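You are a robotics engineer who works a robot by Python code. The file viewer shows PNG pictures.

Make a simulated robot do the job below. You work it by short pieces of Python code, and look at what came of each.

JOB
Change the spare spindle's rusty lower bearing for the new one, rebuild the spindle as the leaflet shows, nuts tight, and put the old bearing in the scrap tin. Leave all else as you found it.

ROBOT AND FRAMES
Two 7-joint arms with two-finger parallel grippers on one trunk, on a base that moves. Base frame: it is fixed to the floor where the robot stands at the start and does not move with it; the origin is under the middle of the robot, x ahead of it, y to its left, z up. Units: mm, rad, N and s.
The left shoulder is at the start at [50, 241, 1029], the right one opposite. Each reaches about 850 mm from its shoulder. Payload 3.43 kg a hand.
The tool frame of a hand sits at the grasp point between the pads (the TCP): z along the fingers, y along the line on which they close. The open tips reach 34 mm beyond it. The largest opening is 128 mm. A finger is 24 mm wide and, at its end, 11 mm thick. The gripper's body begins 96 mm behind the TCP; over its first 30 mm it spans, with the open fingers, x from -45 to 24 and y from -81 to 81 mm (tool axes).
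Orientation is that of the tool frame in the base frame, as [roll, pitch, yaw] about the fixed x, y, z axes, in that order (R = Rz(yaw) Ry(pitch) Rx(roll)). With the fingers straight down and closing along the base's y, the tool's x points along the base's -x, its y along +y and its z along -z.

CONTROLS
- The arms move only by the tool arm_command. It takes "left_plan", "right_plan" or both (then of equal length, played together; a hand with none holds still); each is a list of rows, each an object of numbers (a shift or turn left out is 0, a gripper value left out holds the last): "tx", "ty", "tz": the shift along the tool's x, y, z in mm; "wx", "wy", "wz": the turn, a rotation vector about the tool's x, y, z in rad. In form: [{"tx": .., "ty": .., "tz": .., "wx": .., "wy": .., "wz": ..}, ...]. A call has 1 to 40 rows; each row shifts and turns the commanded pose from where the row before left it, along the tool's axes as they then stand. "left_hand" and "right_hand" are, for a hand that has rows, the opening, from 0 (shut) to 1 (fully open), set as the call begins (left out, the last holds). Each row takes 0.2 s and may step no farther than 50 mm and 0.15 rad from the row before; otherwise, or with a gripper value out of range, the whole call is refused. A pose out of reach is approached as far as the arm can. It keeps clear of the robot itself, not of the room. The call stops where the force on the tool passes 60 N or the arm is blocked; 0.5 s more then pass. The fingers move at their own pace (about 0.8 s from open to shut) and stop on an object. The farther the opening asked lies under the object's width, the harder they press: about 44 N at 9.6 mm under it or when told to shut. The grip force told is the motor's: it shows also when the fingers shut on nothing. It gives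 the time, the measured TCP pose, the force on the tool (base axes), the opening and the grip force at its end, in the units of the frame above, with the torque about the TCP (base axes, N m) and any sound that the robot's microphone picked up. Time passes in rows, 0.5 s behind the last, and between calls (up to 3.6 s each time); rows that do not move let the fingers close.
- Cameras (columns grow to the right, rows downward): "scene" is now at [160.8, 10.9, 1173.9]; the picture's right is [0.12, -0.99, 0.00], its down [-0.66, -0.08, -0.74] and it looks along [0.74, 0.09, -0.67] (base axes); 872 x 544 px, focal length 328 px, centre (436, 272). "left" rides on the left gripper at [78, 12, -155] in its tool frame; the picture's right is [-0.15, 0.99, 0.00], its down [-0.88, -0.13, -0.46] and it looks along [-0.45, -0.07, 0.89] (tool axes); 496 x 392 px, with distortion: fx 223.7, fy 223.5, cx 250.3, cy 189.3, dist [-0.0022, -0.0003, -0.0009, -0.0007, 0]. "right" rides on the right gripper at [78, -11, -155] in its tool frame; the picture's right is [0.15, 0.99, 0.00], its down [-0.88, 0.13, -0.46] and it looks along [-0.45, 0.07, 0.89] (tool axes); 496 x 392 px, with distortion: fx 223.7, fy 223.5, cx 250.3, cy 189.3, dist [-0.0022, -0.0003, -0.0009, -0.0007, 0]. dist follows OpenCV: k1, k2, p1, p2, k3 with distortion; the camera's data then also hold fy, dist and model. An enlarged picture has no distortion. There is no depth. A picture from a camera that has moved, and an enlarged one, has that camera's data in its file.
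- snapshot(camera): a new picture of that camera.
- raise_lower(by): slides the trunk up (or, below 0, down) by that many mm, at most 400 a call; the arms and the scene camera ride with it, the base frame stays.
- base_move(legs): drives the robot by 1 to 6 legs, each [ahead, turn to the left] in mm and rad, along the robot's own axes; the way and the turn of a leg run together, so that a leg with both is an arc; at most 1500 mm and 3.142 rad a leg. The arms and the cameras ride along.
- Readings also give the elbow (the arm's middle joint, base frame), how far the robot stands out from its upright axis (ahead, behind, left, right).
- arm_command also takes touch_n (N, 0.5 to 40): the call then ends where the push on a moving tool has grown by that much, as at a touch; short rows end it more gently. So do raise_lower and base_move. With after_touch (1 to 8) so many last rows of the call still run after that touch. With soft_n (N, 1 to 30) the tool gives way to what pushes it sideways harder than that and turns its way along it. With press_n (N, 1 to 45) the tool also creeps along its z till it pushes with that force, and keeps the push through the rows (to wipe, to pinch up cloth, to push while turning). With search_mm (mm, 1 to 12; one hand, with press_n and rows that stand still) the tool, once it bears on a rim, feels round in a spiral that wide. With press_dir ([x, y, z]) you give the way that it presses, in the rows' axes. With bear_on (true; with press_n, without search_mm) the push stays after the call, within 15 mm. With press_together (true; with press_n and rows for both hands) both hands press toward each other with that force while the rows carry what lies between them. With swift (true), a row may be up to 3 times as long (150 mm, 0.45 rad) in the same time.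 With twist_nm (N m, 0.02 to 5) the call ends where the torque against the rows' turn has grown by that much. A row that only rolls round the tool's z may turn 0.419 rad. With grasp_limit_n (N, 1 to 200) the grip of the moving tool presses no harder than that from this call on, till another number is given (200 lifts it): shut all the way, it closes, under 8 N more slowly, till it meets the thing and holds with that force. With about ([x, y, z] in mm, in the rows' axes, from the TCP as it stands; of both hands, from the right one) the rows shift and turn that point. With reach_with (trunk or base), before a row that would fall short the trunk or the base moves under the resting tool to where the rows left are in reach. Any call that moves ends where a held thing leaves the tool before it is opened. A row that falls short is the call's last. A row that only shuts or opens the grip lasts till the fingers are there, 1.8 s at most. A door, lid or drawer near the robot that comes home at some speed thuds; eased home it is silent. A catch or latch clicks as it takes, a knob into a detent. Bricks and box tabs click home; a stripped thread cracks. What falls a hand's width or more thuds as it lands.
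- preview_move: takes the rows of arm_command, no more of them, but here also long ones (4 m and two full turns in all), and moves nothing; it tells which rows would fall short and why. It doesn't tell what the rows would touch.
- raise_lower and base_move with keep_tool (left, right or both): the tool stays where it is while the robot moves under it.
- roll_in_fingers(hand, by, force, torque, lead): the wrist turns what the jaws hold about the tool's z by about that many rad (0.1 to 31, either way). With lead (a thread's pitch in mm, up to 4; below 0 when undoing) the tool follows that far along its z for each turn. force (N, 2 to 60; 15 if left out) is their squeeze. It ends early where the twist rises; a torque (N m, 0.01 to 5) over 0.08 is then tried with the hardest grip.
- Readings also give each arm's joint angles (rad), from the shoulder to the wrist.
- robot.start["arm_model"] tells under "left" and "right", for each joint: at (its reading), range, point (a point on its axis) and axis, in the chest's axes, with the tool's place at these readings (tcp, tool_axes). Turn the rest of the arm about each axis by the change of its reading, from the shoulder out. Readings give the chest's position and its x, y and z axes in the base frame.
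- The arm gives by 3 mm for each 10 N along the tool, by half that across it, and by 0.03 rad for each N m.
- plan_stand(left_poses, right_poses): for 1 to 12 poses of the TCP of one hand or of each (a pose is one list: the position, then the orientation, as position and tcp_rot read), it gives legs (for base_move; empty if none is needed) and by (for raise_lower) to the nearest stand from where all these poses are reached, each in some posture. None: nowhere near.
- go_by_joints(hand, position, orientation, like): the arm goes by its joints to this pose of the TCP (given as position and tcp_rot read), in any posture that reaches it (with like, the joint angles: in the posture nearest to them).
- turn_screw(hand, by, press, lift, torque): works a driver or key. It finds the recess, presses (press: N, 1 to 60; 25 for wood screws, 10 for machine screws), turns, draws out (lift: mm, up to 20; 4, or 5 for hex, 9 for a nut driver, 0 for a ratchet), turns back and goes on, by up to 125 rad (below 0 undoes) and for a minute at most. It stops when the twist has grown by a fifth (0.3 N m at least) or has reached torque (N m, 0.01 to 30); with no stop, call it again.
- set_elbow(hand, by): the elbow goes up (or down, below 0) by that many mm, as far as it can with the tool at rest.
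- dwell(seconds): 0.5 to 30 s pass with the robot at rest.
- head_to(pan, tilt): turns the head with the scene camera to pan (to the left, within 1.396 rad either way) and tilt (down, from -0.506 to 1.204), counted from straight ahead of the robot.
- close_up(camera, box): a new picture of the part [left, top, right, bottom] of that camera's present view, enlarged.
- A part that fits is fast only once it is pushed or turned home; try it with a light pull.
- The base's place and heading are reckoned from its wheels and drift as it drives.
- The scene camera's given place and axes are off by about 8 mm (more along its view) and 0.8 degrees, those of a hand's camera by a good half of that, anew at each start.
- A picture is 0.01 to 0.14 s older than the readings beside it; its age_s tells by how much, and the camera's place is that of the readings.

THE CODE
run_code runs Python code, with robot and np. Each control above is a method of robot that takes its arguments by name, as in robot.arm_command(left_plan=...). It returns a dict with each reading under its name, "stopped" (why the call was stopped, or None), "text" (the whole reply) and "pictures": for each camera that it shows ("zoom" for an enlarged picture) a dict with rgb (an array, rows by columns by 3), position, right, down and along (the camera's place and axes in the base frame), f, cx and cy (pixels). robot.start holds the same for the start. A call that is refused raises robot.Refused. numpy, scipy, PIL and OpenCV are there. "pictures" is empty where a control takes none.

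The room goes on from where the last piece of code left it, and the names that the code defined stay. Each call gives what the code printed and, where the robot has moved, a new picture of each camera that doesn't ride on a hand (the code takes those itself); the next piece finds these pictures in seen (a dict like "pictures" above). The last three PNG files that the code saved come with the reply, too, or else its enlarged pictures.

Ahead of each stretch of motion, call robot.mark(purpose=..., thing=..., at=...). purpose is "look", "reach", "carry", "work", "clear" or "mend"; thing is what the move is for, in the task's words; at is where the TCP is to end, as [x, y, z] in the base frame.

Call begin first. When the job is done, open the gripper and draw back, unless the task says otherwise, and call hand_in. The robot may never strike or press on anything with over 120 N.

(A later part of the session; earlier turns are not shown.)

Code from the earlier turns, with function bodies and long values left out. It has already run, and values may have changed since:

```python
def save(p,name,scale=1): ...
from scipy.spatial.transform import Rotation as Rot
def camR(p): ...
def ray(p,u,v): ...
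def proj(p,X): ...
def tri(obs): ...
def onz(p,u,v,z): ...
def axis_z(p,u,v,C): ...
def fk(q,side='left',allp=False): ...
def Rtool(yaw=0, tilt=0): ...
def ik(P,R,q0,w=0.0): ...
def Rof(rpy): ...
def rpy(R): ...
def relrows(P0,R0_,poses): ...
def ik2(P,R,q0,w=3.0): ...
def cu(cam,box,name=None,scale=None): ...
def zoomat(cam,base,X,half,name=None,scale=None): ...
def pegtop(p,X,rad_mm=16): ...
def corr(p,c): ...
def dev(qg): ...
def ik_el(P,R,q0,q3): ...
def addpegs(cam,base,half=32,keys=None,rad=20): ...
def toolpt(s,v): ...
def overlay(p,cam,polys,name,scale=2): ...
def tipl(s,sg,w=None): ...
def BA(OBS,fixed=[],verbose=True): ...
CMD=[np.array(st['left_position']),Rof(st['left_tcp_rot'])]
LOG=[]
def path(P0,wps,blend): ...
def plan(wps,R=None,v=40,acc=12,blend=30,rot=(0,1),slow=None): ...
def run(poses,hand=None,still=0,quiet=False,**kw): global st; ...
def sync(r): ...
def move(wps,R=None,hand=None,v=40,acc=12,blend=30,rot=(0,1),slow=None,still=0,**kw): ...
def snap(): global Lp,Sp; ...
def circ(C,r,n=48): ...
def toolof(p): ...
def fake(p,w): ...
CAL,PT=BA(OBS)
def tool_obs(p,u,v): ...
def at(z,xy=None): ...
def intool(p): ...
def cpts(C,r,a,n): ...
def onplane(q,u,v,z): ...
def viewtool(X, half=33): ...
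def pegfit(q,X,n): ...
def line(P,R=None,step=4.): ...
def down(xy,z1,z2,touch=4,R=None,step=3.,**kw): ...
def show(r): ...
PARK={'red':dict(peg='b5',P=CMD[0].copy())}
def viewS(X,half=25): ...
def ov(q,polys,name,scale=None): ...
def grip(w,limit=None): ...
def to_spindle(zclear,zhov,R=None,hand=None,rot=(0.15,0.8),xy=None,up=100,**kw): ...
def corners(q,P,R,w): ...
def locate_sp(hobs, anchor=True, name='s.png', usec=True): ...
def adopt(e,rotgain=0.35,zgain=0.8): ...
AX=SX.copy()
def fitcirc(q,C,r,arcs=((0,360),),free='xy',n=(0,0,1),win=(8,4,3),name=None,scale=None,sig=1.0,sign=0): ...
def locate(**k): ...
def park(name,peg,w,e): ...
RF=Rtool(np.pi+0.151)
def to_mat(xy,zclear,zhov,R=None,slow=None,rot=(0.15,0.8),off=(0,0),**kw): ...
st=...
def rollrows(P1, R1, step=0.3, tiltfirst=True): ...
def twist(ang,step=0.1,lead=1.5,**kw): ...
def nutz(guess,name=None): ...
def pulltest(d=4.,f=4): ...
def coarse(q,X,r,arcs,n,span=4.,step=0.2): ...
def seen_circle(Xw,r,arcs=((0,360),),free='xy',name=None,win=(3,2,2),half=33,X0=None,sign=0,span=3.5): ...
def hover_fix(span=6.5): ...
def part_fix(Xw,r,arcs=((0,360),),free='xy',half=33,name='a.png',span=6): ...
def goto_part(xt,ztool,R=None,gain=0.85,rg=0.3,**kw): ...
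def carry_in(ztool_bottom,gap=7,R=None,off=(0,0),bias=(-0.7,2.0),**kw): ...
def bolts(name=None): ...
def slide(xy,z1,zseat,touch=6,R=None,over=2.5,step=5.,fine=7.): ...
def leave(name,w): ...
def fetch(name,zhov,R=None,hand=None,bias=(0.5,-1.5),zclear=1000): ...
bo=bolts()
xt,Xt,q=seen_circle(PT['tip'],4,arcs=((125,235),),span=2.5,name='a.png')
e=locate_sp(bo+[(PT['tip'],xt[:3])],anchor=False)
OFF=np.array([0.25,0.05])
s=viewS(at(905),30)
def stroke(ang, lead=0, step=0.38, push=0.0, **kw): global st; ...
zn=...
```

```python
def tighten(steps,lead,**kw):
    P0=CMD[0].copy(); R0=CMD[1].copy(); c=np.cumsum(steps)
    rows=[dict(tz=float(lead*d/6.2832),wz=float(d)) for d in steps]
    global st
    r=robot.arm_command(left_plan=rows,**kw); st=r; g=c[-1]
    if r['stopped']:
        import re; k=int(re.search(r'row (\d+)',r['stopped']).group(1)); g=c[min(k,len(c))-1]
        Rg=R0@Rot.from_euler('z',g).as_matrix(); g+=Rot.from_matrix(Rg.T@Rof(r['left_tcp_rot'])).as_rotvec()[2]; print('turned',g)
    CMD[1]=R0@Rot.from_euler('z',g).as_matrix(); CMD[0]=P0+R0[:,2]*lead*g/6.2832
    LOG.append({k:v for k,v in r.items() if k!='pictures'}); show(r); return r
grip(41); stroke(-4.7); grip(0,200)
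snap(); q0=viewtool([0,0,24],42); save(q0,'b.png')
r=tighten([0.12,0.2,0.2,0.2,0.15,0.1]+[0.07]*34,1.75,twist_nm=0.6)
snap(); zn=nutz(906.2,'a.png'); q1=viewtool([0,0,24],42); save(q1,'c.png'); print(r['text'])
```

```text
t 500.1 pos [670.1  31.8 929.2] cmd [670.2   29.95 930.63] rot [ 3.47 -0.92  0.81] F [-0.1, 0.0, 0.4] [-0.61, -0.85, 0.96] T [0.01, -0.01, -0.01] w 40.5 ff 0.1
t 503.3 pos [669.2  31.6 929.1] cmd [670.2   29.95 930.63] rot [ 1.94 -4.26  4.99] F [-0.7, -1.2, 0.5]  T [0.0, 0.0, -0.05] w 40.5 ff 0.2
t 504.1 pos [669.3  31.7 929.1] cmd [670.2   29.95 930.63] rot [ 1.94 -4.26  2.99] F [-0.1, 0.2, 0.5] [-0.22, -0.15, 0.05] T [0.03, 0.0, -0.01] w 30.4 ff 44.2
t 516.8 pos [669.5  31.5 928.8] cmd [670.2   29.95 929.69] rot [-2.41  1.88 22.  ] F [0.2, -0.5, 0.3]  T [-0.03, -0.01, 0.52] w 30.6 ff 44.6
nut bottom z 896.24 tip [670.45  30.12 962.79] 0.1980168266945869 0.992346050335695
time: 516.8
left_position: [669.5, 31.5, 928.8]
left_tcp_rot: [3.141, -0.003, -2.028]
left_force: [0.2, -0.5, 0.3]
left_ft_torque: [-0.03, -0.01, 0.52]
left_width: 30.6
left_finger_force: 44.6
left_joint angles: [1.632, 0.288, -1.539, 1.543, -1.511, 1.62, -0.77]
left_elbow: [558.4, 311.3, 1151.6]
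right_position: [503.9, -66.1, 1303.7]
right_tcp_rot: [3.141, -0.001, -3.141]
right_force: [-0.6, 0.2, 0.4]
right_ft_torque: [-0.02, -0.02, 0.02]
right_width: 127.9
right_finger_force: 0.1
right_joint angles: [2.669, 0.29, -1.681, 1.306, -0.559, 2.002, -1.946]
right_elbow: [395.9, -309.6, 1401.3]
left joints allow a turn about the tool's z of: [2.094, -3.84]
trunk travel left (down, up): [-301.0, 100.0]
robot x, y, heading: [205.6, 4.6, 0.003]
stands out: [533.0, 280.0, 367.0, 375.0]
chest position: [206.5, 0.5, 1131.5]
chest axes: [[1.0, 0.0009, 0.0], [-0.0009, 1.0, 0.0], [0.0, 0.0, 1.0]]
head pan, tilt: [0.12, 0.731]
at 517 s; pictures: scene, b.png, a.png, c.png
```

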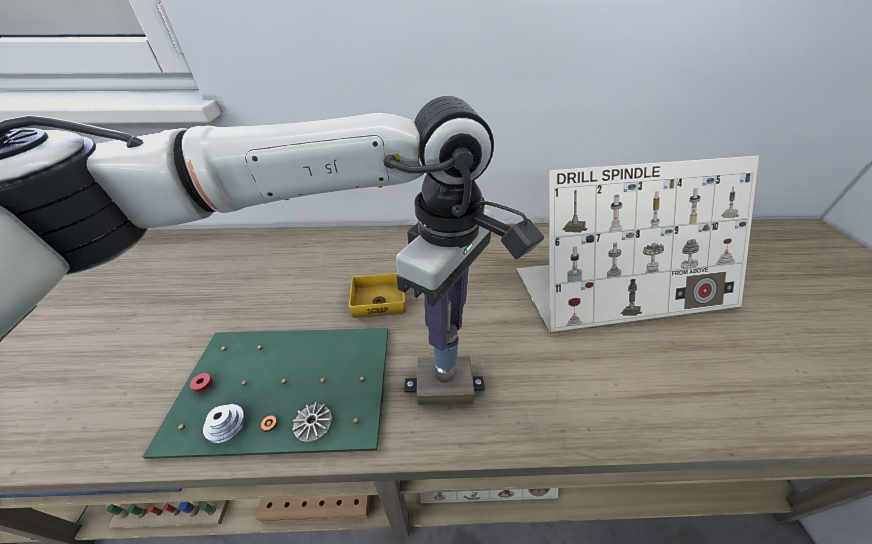

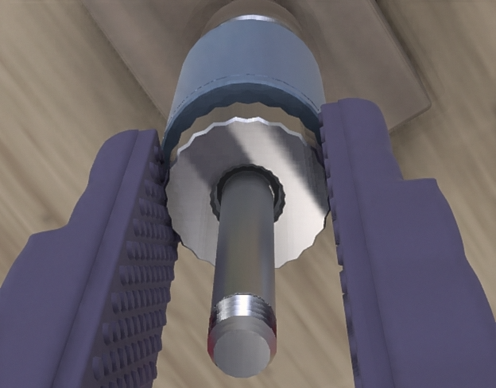

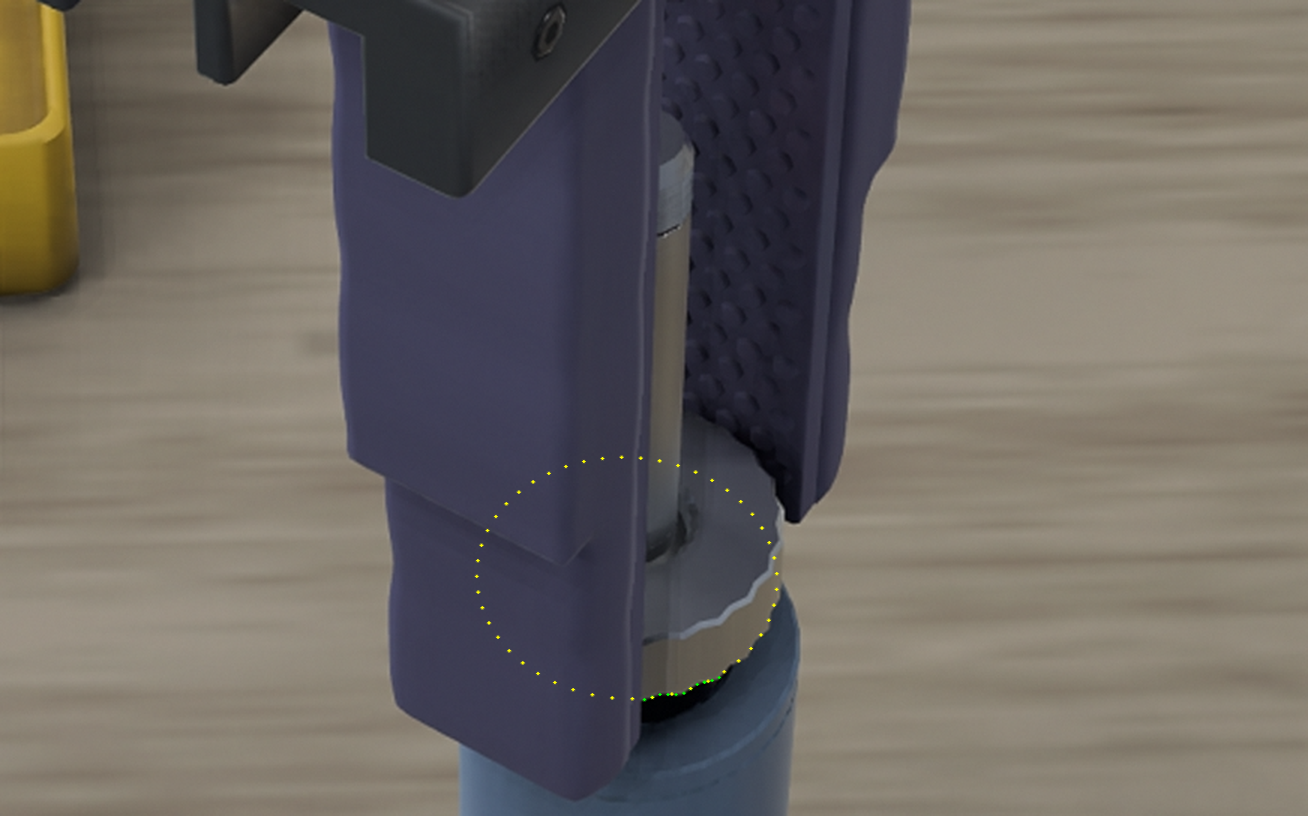

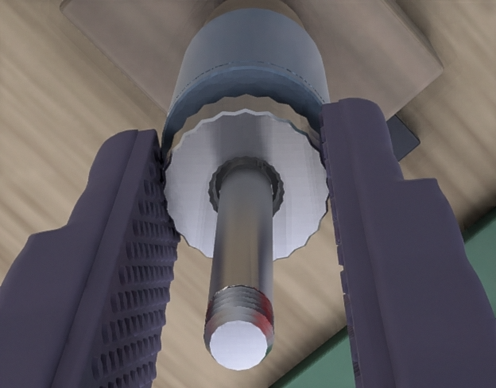

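```python
def fetch_roll(name,zhov,R,bias=(0.5,-1.5),zclear=1000,rmax=0.3):
    # as fetch, with a long roll about the tool's axis spread over the way
    P=PARK[name]['P']; robot.mark(purpose='reach',thing=name,at=P.tolist())
    xy=P[:2]+bias; ax=CMD[0][:2].copy(); d=(xy-ax)/np.linalg.norm(xy-ax); D=np.linalg.norm(xy-ax)
    w=[at(CMD[0][2]+8,ax),at(zclear+22,ax)]
    if D>230: w+=[at(zclear+22,ax+d*110),at(zhov+100,xy)]; bl=[4,22,70,70]
    else: w+=[at(zclear+22,xy)]; bl=[4,22,70]
    ps=plan(w+[at(zhov,xy)],CMD[1],45,12,bl); n=len(ps); R0=CMD[1].copy()
    ang=Rot.from_matrix(R0.T@R).as_rotvec()[2]
    wt=np.ones(n); wt[0]=0.3; wt[1]=0.7; wt[-2:]=0; wt[-3]=0.5; c=np.cumsum(wt)/wt.sum()*ang
    print(n,ang,np.abs(np.diff(c)).max())
    r=run([(p,R0@Rot.from_euler('z',a).as_matrix()) for (p,_),a in zip(ps,c)],still=1); CMD[0][:2]-=np.array(bias); return r
leave('knurled steel nut',68)
try:
    fetch_roll('fan',819,RF)
except robot.Refused as ex:
    print('refused',ex)
else:
    x,X,xz,q=part_fix(at(778.6,PARK['fan']['P'][:2]),9.55,half=60)
    nutz(906.2,'c.png')
```

```text
t 518.0 pos [669.5  31.5 928.8] cmd [670.2   29.95 929.69] rot [-2.82  3.25  5.  ] F [0.3, 0.6, -0.1] [0.09, -0.1, -0.15] T [-0.01, 0.0, 0.01] w 67.5 ff 0.0
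14 -2.2009999999999974 0.20961904761904737
refused row 3 steps farther than a row can; nothing moved
at 518 s; pictures: scene
```

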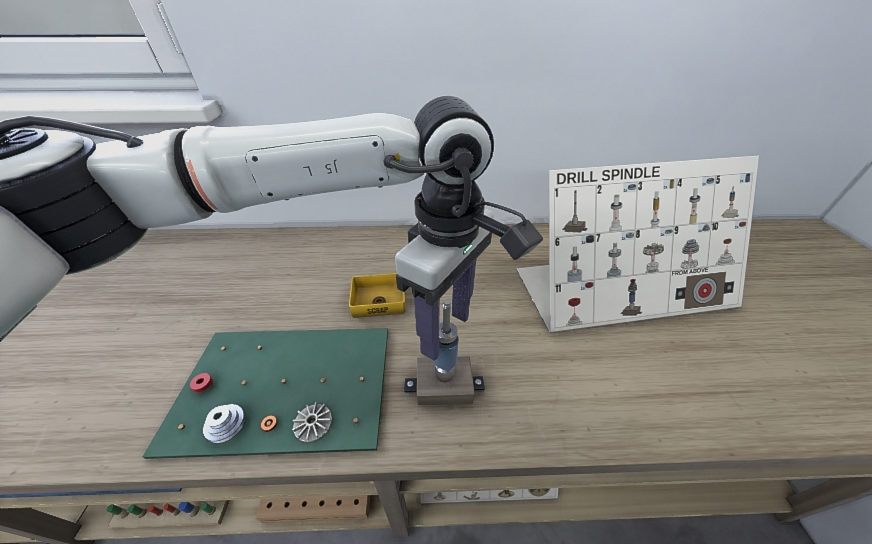

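```python
snap(); nutz(906.2,'c.png')
def fetch_roll(name,zhov,R,bias=(0.5,-1.5),zclear=1000):
    P=PARK[name]['P']; robot.mark(purpose='reach',thing=name,at=P.tolist())
    xy=P[:2]+bias; ax=CMD[0][:2].copy(); d=(xy-ax)/np.linalg.norm(xy-ax); D=np.linalg.norm(xy-ax)
    w=[at(CMD[0][2]+8,ax),at(zclear+22,ax)]
    if D>230: w+=[at(zclear+22,ax+d*110),at(zhov+100,xy)]; bl=[4,22,70,70]
    else: w+=[at(zclear+22,xy)]; bl=[4,22,70]
    R0=CMD[1].copy(); ang=Rot.from_matrix(R0.T@R).as_rotvec()[2]
    for v in range(45,10,-1):
        ps=plan(w+[at(zhov,xy)],CMD[1],v,12,bl); n=len(ps)
        wt=np.ones(n); wt[0]=0.5; wt[-1]=0.1; wt[-2]=0.6; c=np.cumsum(wt)/wt.sum()*ang
        if np.abs(np.diff(c)).max()<0.142: break
    print(n,v,ang)
    r=run([(p,R0@Rot.from_euler('z',a).as_matrix()) for (p,_),a in zip(ps,c)],still=1); CMD[0][:2]-=np.array(bias); return r
fetch_roll('fan',819,RF)
x,X,xz,q=part_fix(at(778.6,PARK['fan']['P'][:2]),9.55,half=75)
nutz(906.2,'c.png')
```

```text
nut bottom z 896.32 tip [670.45  30.08 962.74] 0.018184559231579283 0.9866204293943276
18 32 -2.2009999999999974
t 522.0 pos [576.9 223.5 818.6] cmd [577.66 222.07 819.  ] rot [ 2.18 -3.71  4.  ] F [-0.3, 0.2, 0.2]  T [-0.03, 0.03, 0.0] w 67.5 ff 0.0
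circle tool [ 3.06  1.34 40.4   9.55] pred [ 0.   0.  40.4] res 0.25 120
  with z free [ 2.45  1.22 42.15  9.55] reading dz -0.39999999999997726
nut bottom z 896.33 tip [670.45  30.15 962.73] 0.004668989452716672 0.8747338126230253
at 522 s; pictures: scene, a.png, c.png
```

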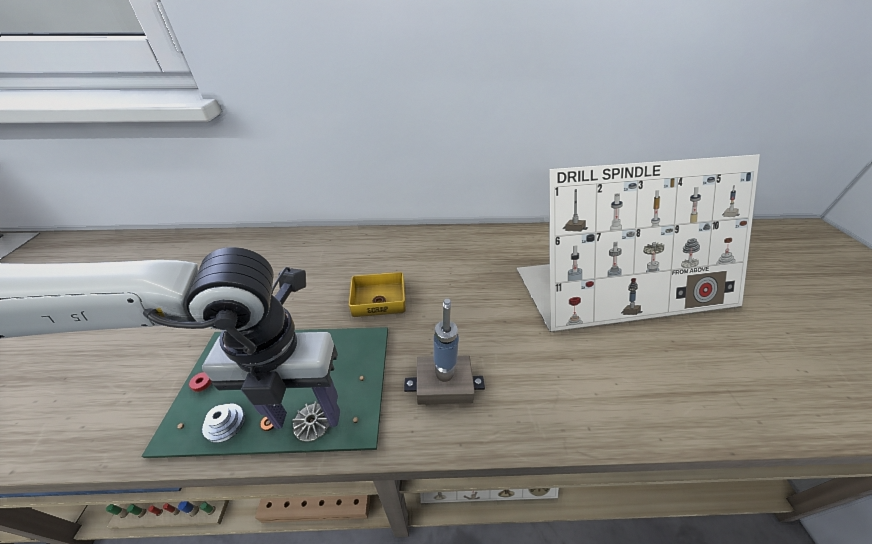

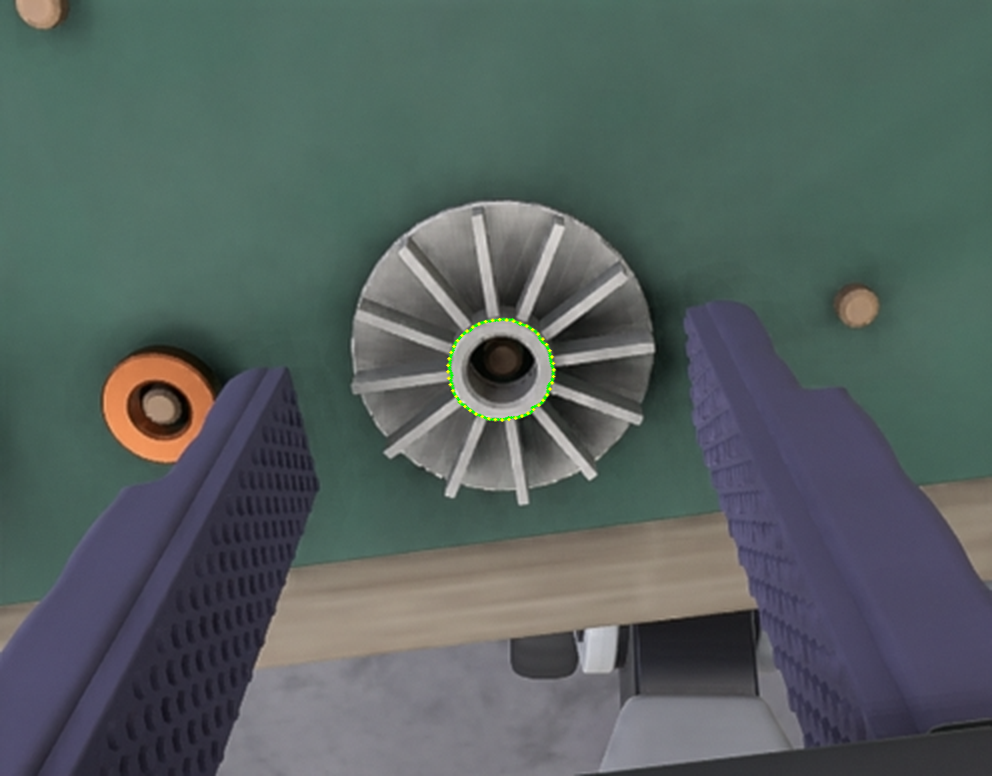

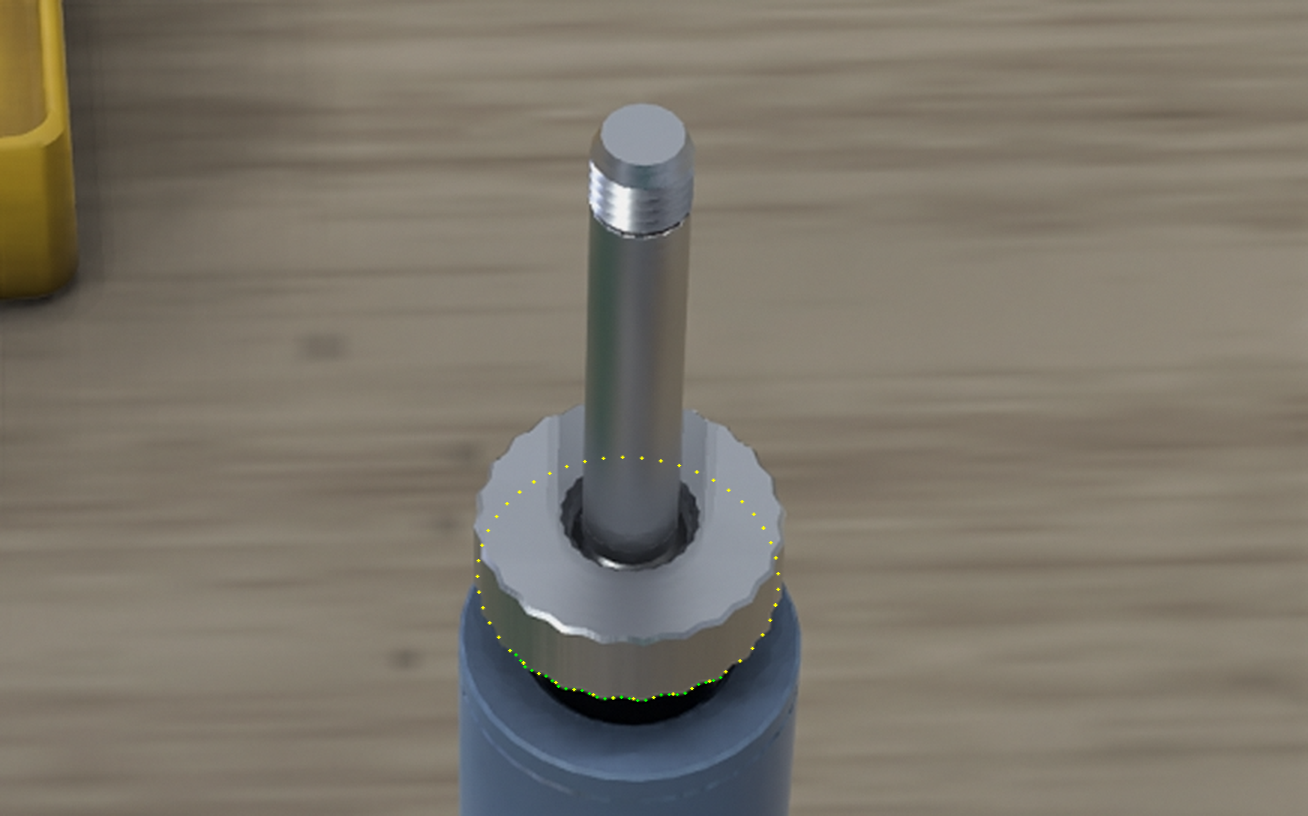

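```python
goto_part([2.9,1.3,40.7],23.8,R=RF,gain=0.9)
grip(0,22)
x,X,xz,q=part_fix(CMD[0]+CMD[1]@[0,0,23.5],9.55,half=70,span=3)
print(fitcirc(q,[x[0],x[1],33.5],28,arcs=((-60,60),),free='xy',win=(5,3,2),name='b.png'))
```

```text
t 522.8 pos [579.6 223.1 801.4] cmd [579.93 222.81 802.1 ] rot [ 2.18 -3.71  2.  ] F [-0.2, 0.2, 0.0]  T [0.01, 0.01, 0.0] w 67.5 ff 0.0
t 524.1 pos [579.5 223.2 801.6] cmd [579.93 222.81 802.1 ] rot [ 0.02 -4.04  2.  ] F [1.1, 0.0, 2.4] [-0.22, -0.05, 0.81] T [0.04, 0.03, 0.02] w 55.2 ff 21.2
circle tool [-0.36 -0.22 23.5   9.55] pred [-0.   0.  23.5] res 0.28 120
  with z free [-0.98 -0.38 25.05  9.55] reading dz -0.5025748555721066
(array([-0.31, -0.23, 33.5 , 28.  ]), 0.2279980289052423, 40)
at 524 s; pictures: scene, a.png, b.png
```

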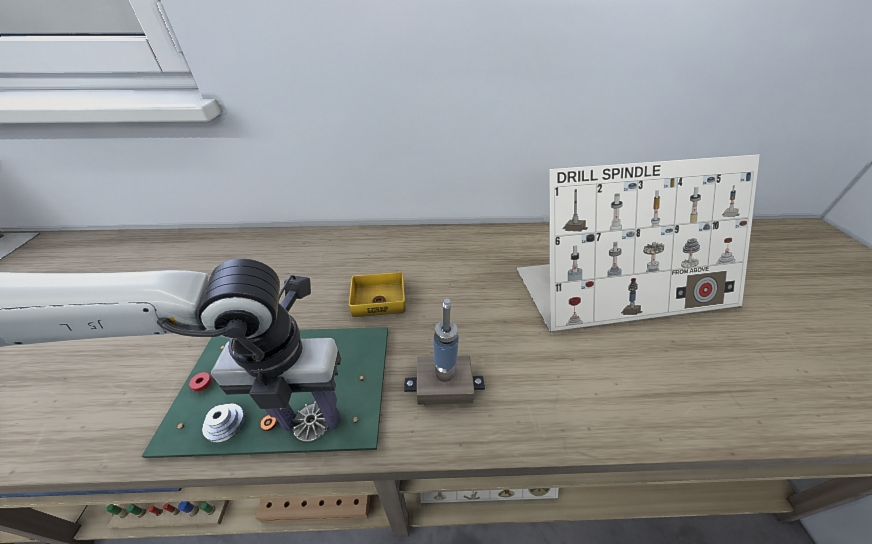

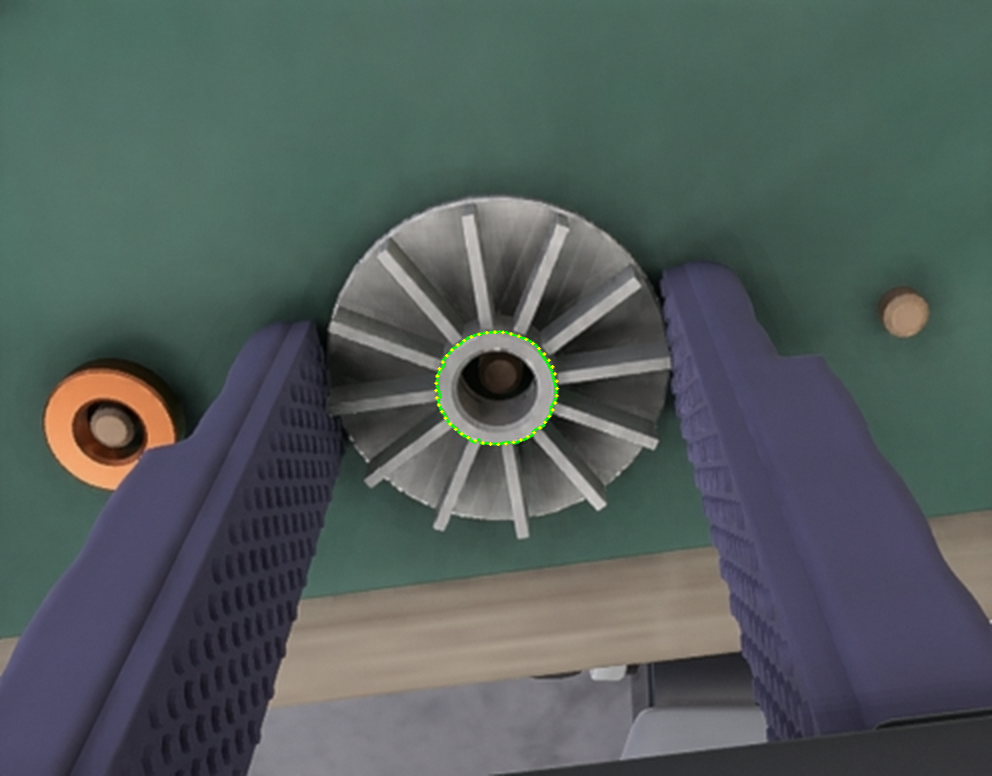

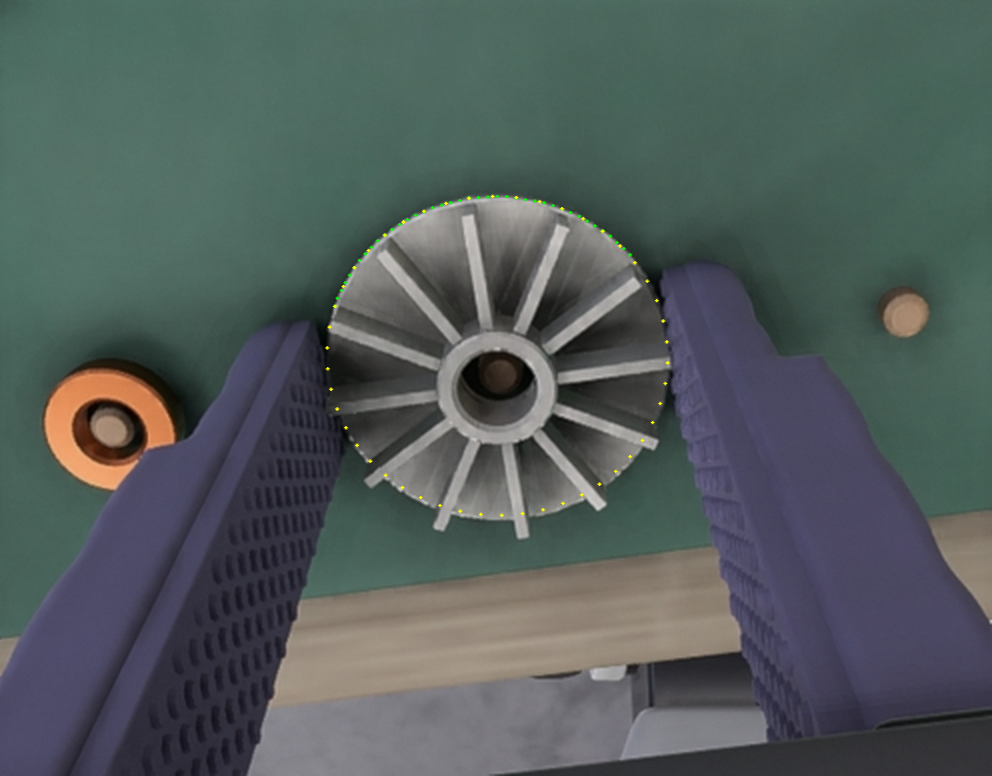

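```python
OFF=np.array([-0.3,0.15]); ZB=34.7
robot.mark(purpose='carry',thing='fan',at=at(941).tolist())
carry_in(ZB,gap=8,off=OFF,bias=(-0.3,1.5))
snap(); bo=bolts(); e=locate_sp(bo,anchor=False)
xt,Xt,q=seen_circle(PT['tip'],4,arcs=((125,235),),span=2.5,name='a.png')
x,X,xz,q=part_fix(CMD[0]+CMD[1]@[0,0,23.5],9.55,half=70,span=3,name='b.png')
```

```text
t 527.3 pos [ 670.9   30.9 1005.7] cmd [ 670.45   31.45 1005.5 ] rot [-1.59 -3.    3.  ] F [-0.1, 0.4, 0.2]  T [0.03, 0.01, 0.05] w 55.2 ff 21.0
boltL [-10.57 -56.82 239.39   4.5 ] pred [ -9.39 -56.73 239.39] 0.25 120
boltR [  6.3   56.65 239.39   4.34] pred [  7.9   56.61 239.39] 0.25 120
tip err [ 0.6   0.21 -0.68] res [-0.32  0.44  0.34 -0.6   0.02 -0.16  0.12 -0.41]
circle tool [-0.66  0.14 42.7   4.  ] pred [-0.3  -0.15 42.7 ] res 0.13 34
circle tool [-0.39 -0.28 23.5   9.55] pred [-0.   0.  23.5] res 0.48 117
  with z free [-1.24 -0.47 25.59  9.55] reading dz 0.20000000000004547
at 527 s; pictures: scene, s.png, a.png, b.png
```

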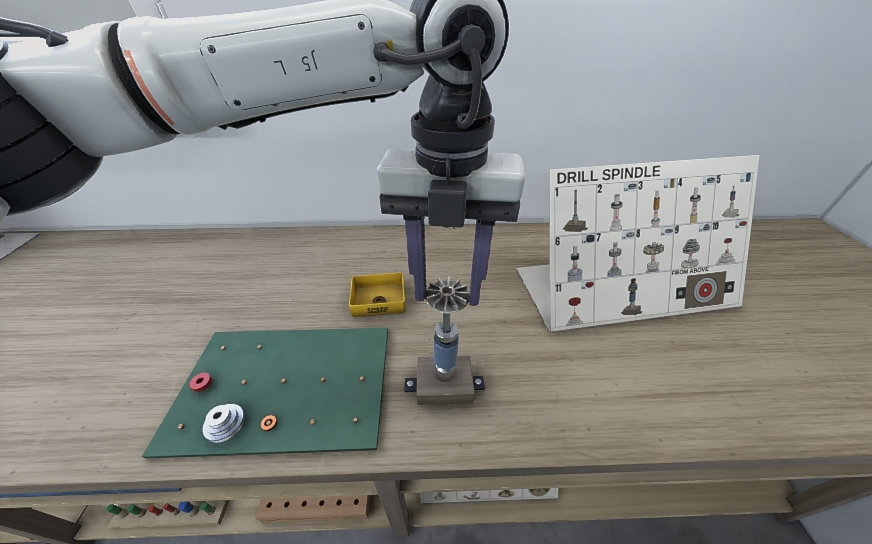

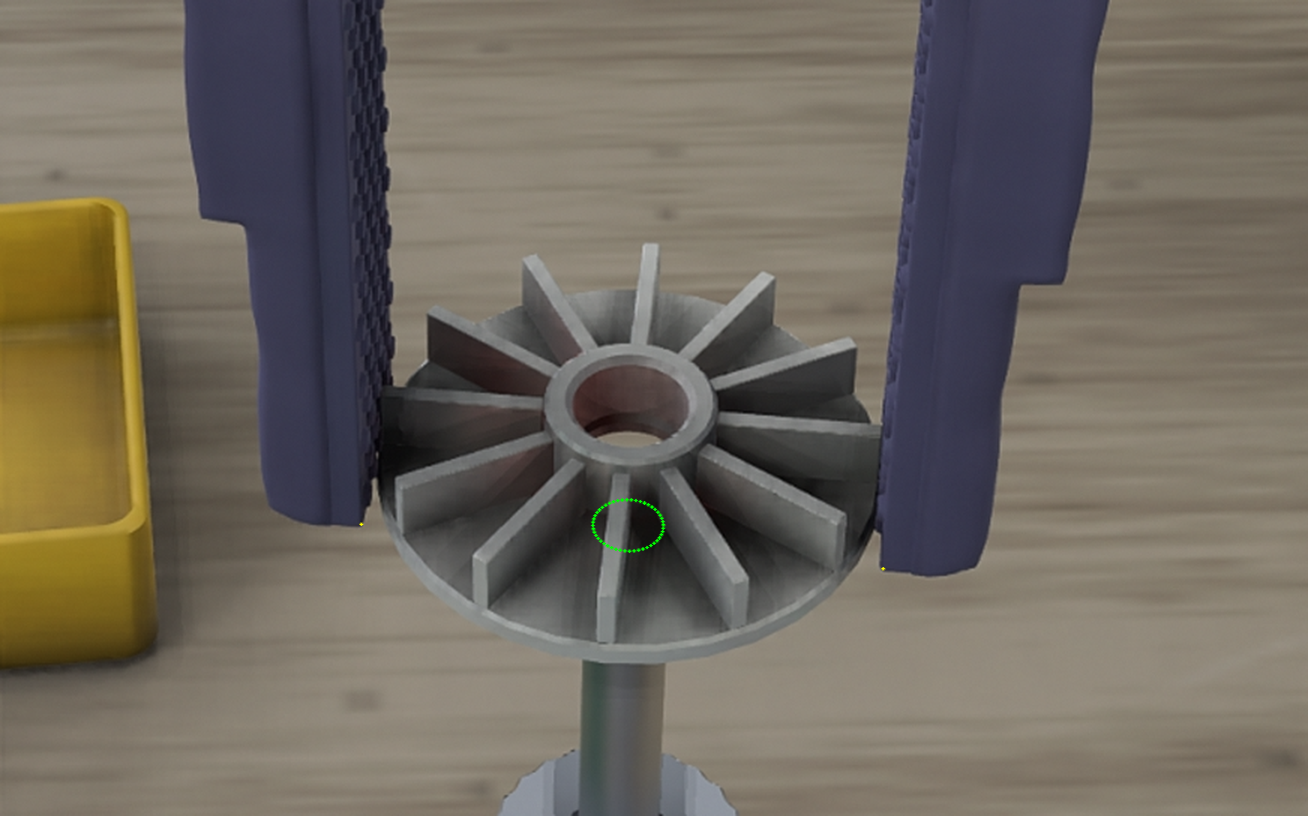

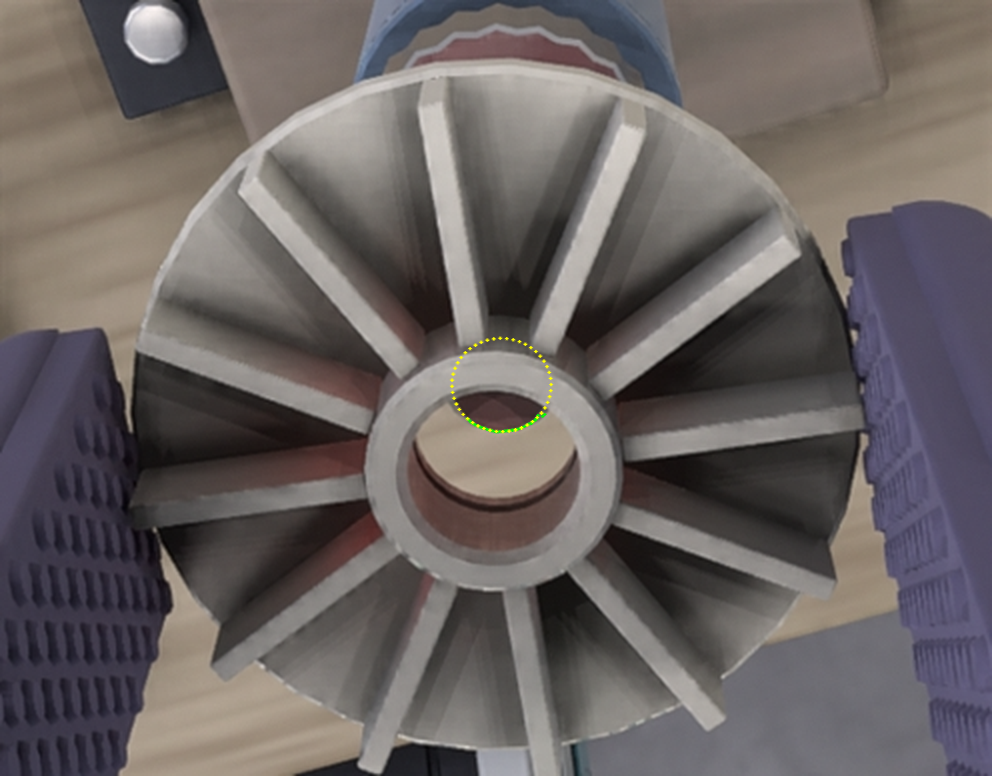

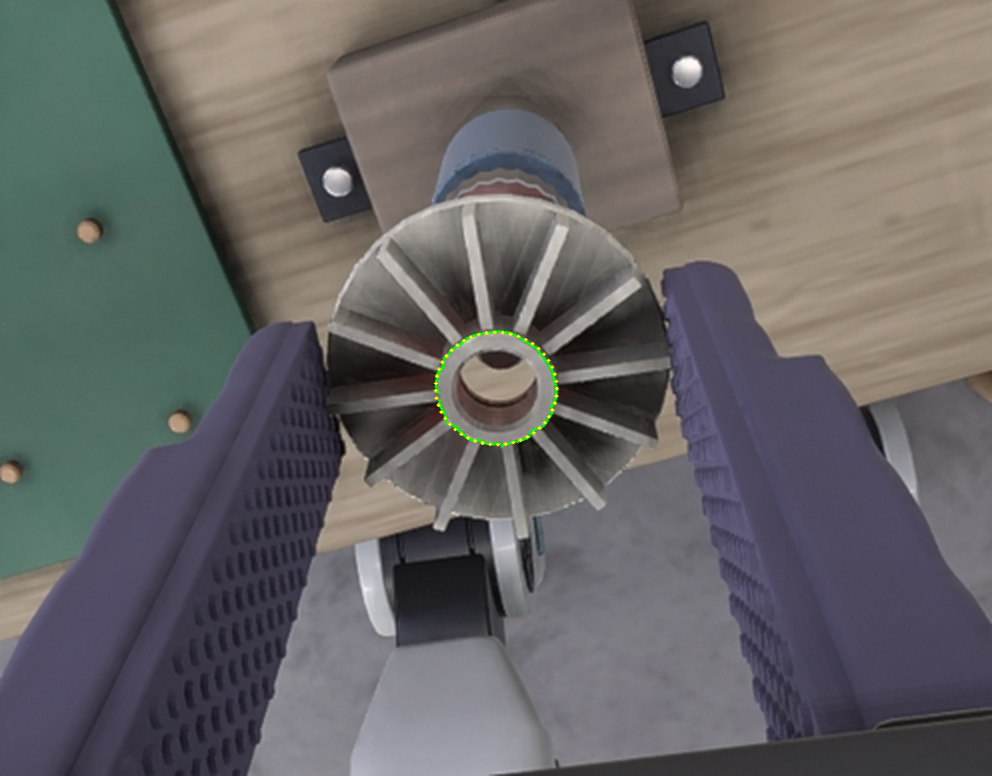

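```python
e=locate_sp(bo+[(PT['tip'],xt[:3])],anchor=False)
adopt(e*0.9,0.3,0.9)
slide(AX-OFF+[0,-0.1],1001,941.0,touch=5)
snap()
s=viewS(at(918),34); ov(s,[circ(at(917.6),9.55),circ(at(906.5),28)],'c.png')
print(fitcirc(s,at(917.6),9.55,arcs=((70,290),),free='yz',win=(7,3,2)))
```

```text
tip err [ 0.26  0.28 -0.31] res [ 0.03  0.2   0.02 -0.65 -0.25  0.42 -0.36 -0.12 -0.07 -0.33]
t 531.8 pos [670.2  30.3 942.4] cmd [670.75  29.85 942.4 ] rot [-1.59 -3.    3.  ] F [0.2, 0.5, 0.3]  T [-0.02, 0.04, -0.01] w 55.2 ff 21.4
    ["stopped in row 19 (left hand): the force on the tool changed by as much as was asked; the commanded pose now lies on the row's line, as far along as the tool got"]
(array([670.45,  29.82, 917.78,   9.55]), 0.018247304918002548, 71)
at 532 s; pictures: scene, s.png, c.png
```

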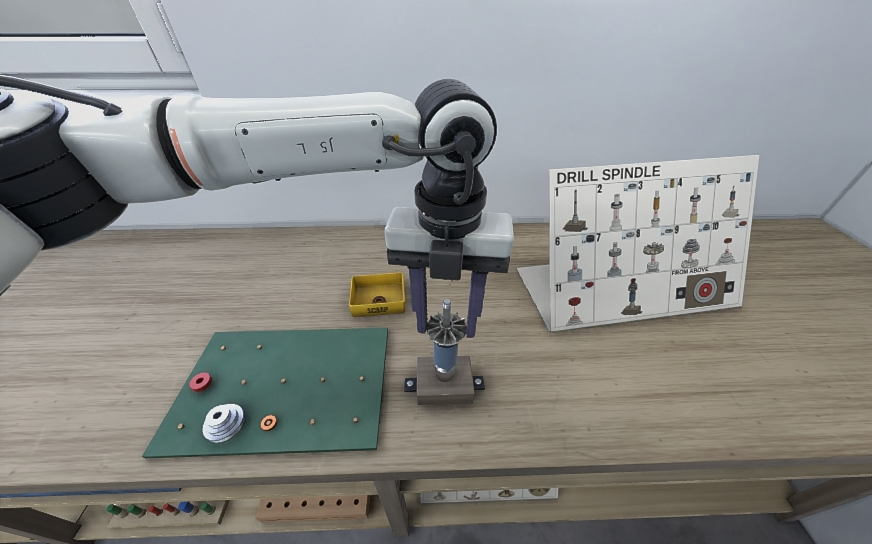

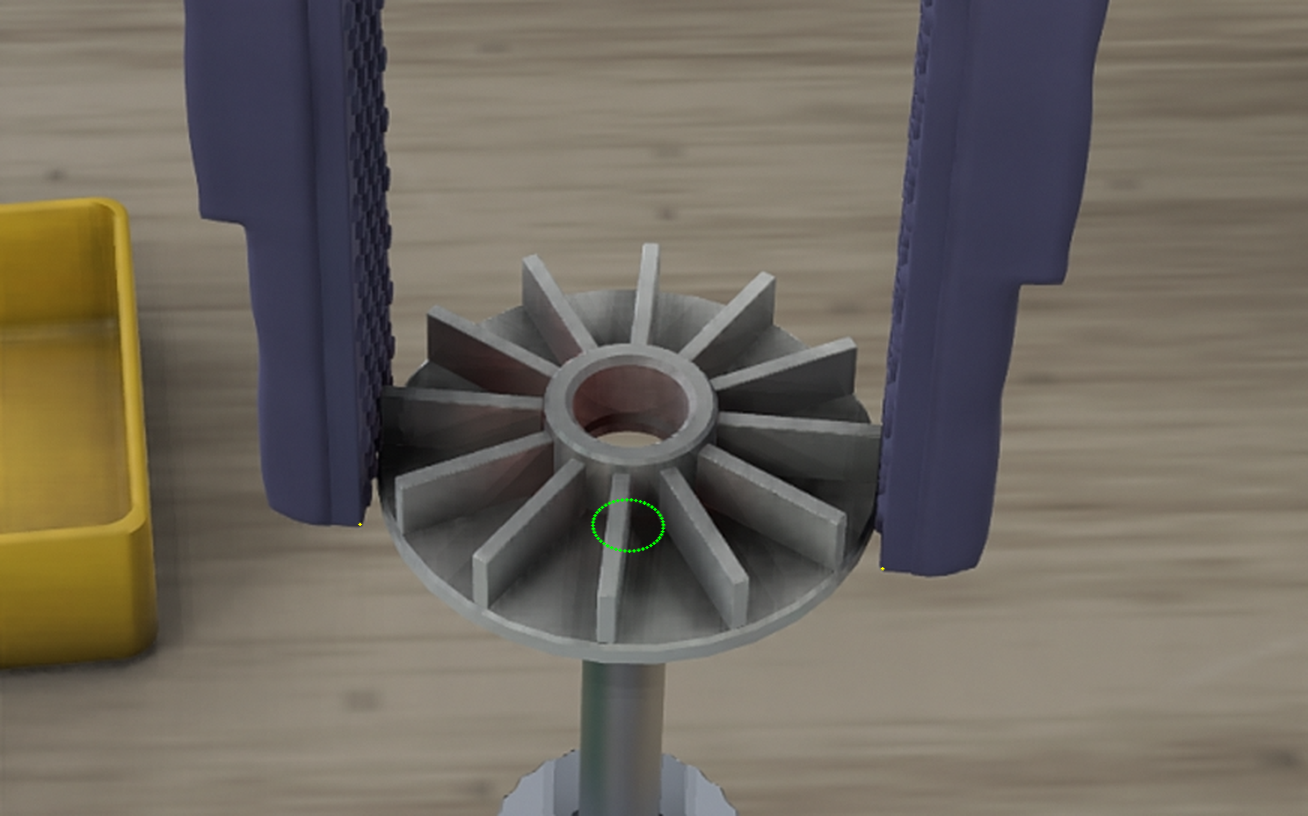

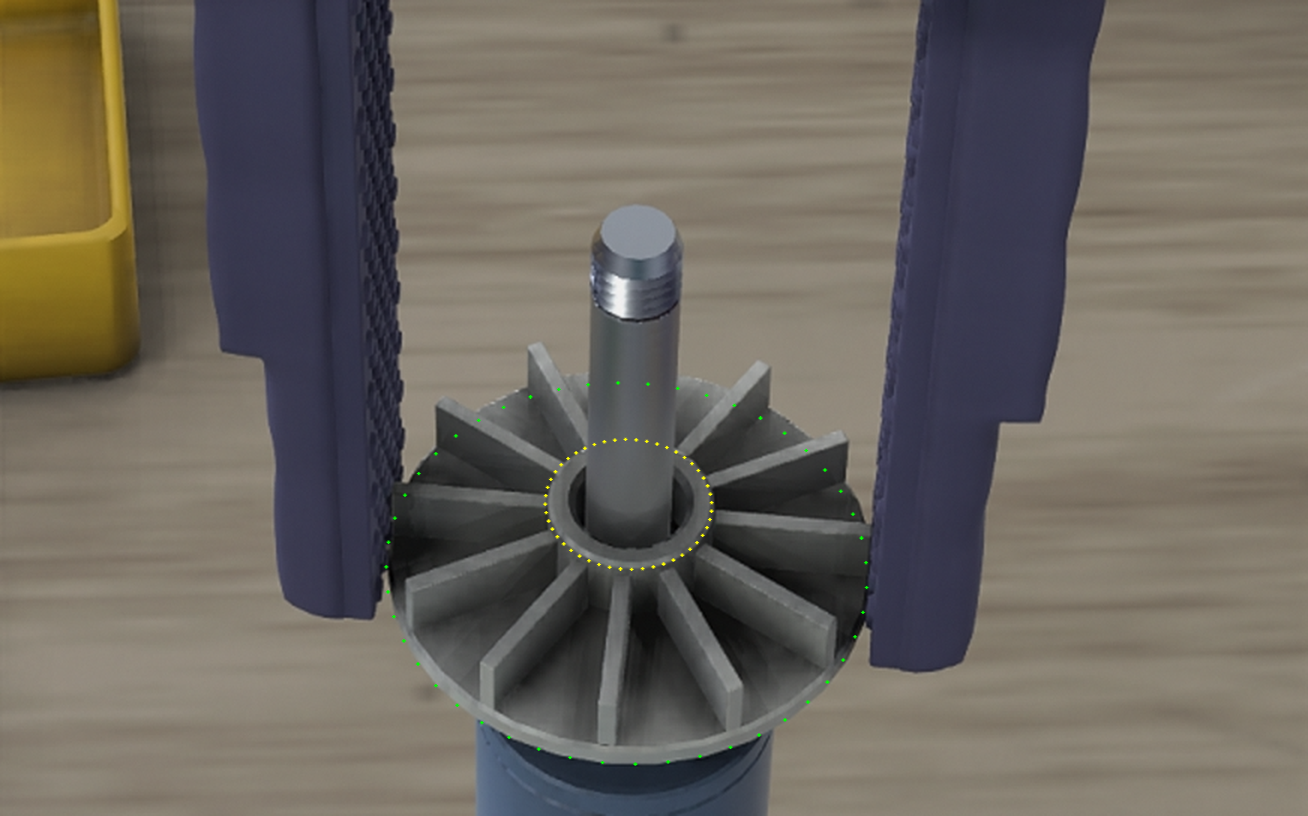

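```python
leave('fan',68)
fetch('pulley',822)
x,X,xz,q=part_fix(at(797.9,PARK['pulley']['P'][:2]),15.1,half=75)
s=viewS(at(918),34); ov(s,[circ(at(917.6),9.55),circ(at(906.5),28)],'c.png')
print(fitcirc(s,at(917.6),9.55,arcs=((70,290),),free='yz',win=(7,3,2)))
```

```text
t 532.6 pos [670.2  30.4 942.3] cmd [670.75  29.85 942.4 ] rot [-1.59 -3.    3.  ] F [-0.5, 0.1, -0.5] [0.05, -0.07, 0.13] T [0.02, 0.03, -0.01] w 68.0 ff 0.1
t 536.0 pos [558.9 353.2 821.2] cmd [560.06 352.01 822.  ] rot [ 1.59 -1.    1.  ] F [0.3, 0.3, 0.3]  T [0.02, -0.02, 0.01] w 68.0 ff 0.1
circle tool [ 2.12  1.45 24.1  15.1 ] pred [ 0.   0.  24.1] res 0.01 114
  with z free [ 2.1   1.45 24.15 15.1 ] reading dz -0.7999999999999545
(array([670.45,  29.74, 917.77,   9.55]), 0.005923014103008107, 74)
at 536 s; pictures: scene, a.png, c.png
```

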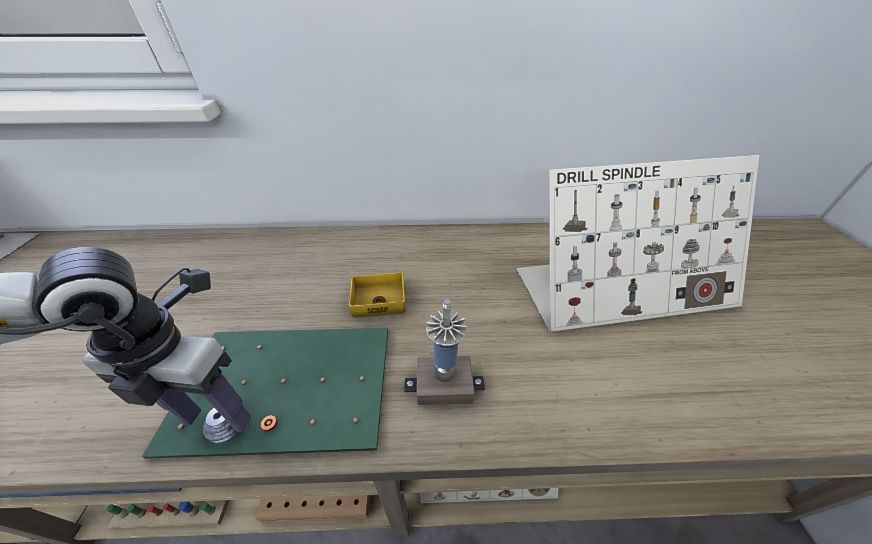

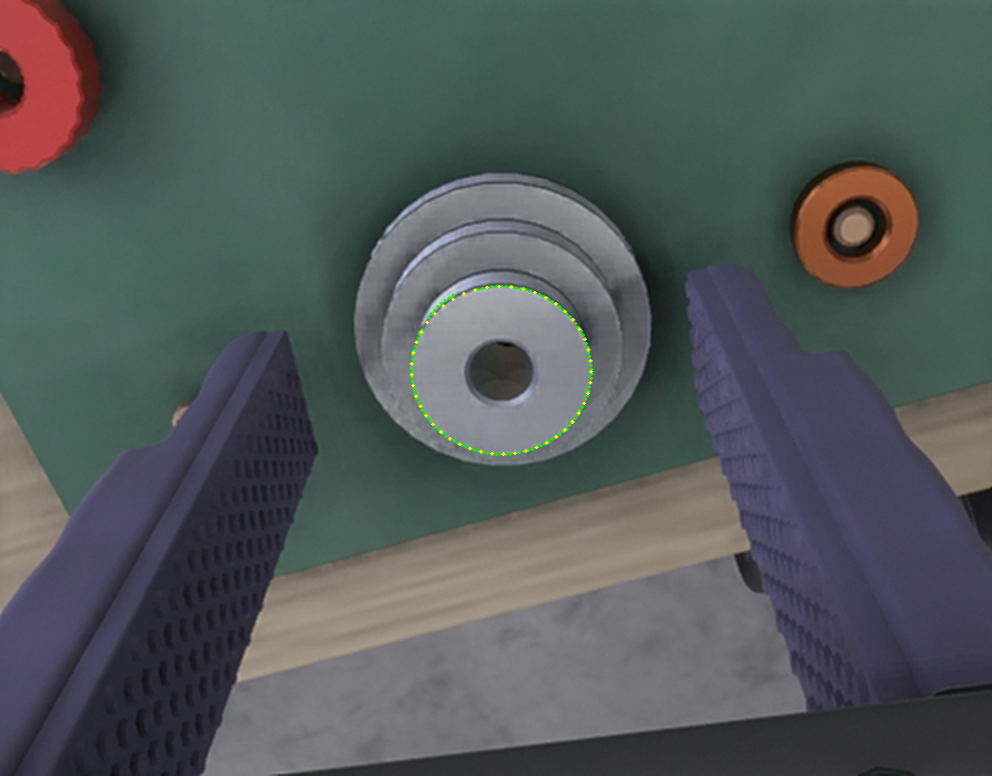

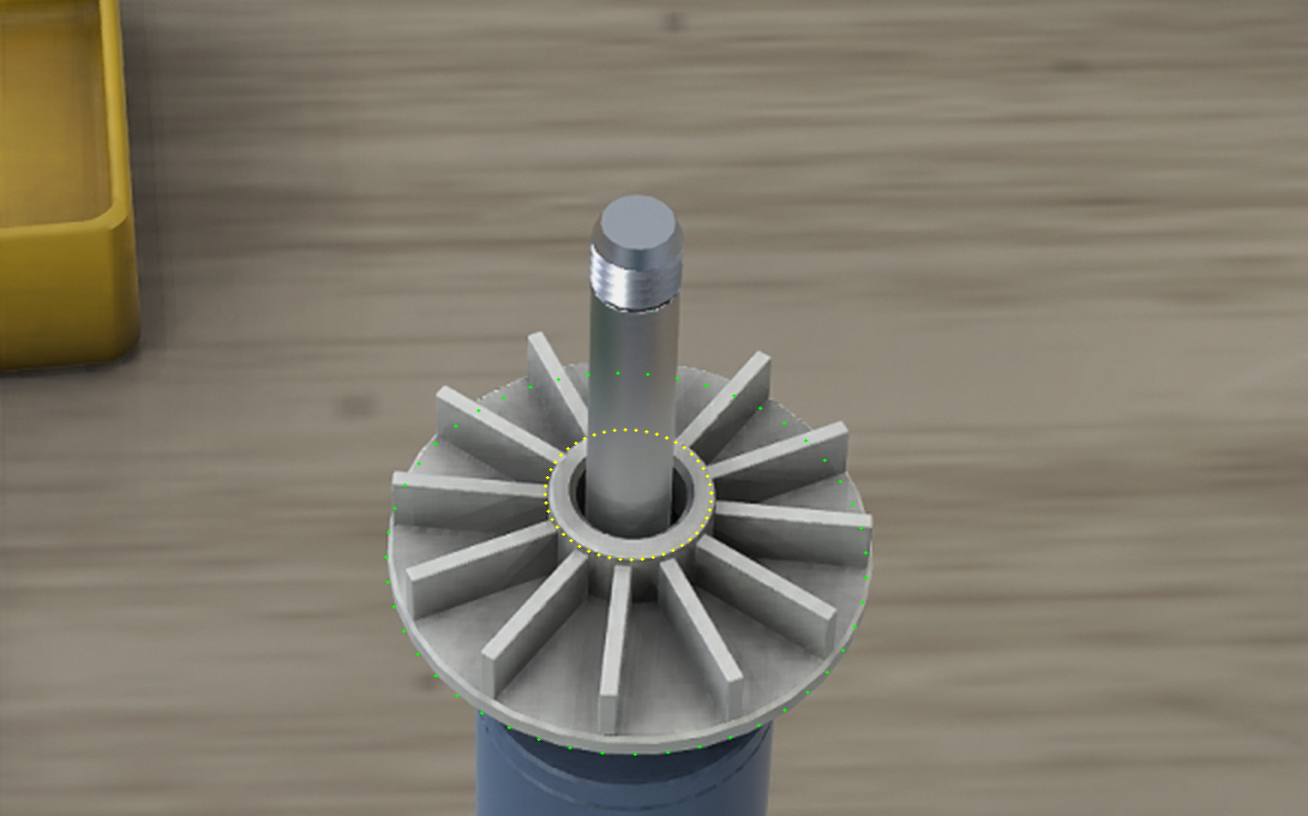

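```python
goto_part([2.15,1.45,24.0],5.1,gain=0.88)
grip(0,26)
x,X,xz,q=part_fix(CMD[0]+CMD[1]@[0,0,5.0],15.1,half=70,span=3)
print(fitcirc(q,[x[0],x[1],25.5],27,arcs=((-60,60),(130,230)),free='xyz',win=(5,3,2),name='b.png'))
```

```text
t 536.9 pos [561.4 351.6 802. ] cmd [561.45 352.23 803.1 ] rot [1.59 1.   1.  ] F [-0.6, -0.2, 0.9]  T [-0.03, 0.0, -0.01] w 68.0 ff 0.0
t 538.1 pos [561.4 351.6 801.9] cmd [561.45 352.23 803.1 ] rot [1.59 1.   1.  ] F [0.3, 0.3, 0.3] [-0.44, 0.15, -0.06] T [0.01, -0.04, 0.02] w 52.6 ff 26.7
circle tool [-0.39 -0.2   5.   15.1 ] pred [ 0. -0.  5.] res 0.13 98
  with z free [-0.3  -0.19  4.79 15.1 ] reading dz -1.1999558904718697
(array([ 0.19, -0.12, 23.51, 27.  ]), 0.26041725306649943, 70)
at 538 s; pictures: scene, a.png, b.png
```

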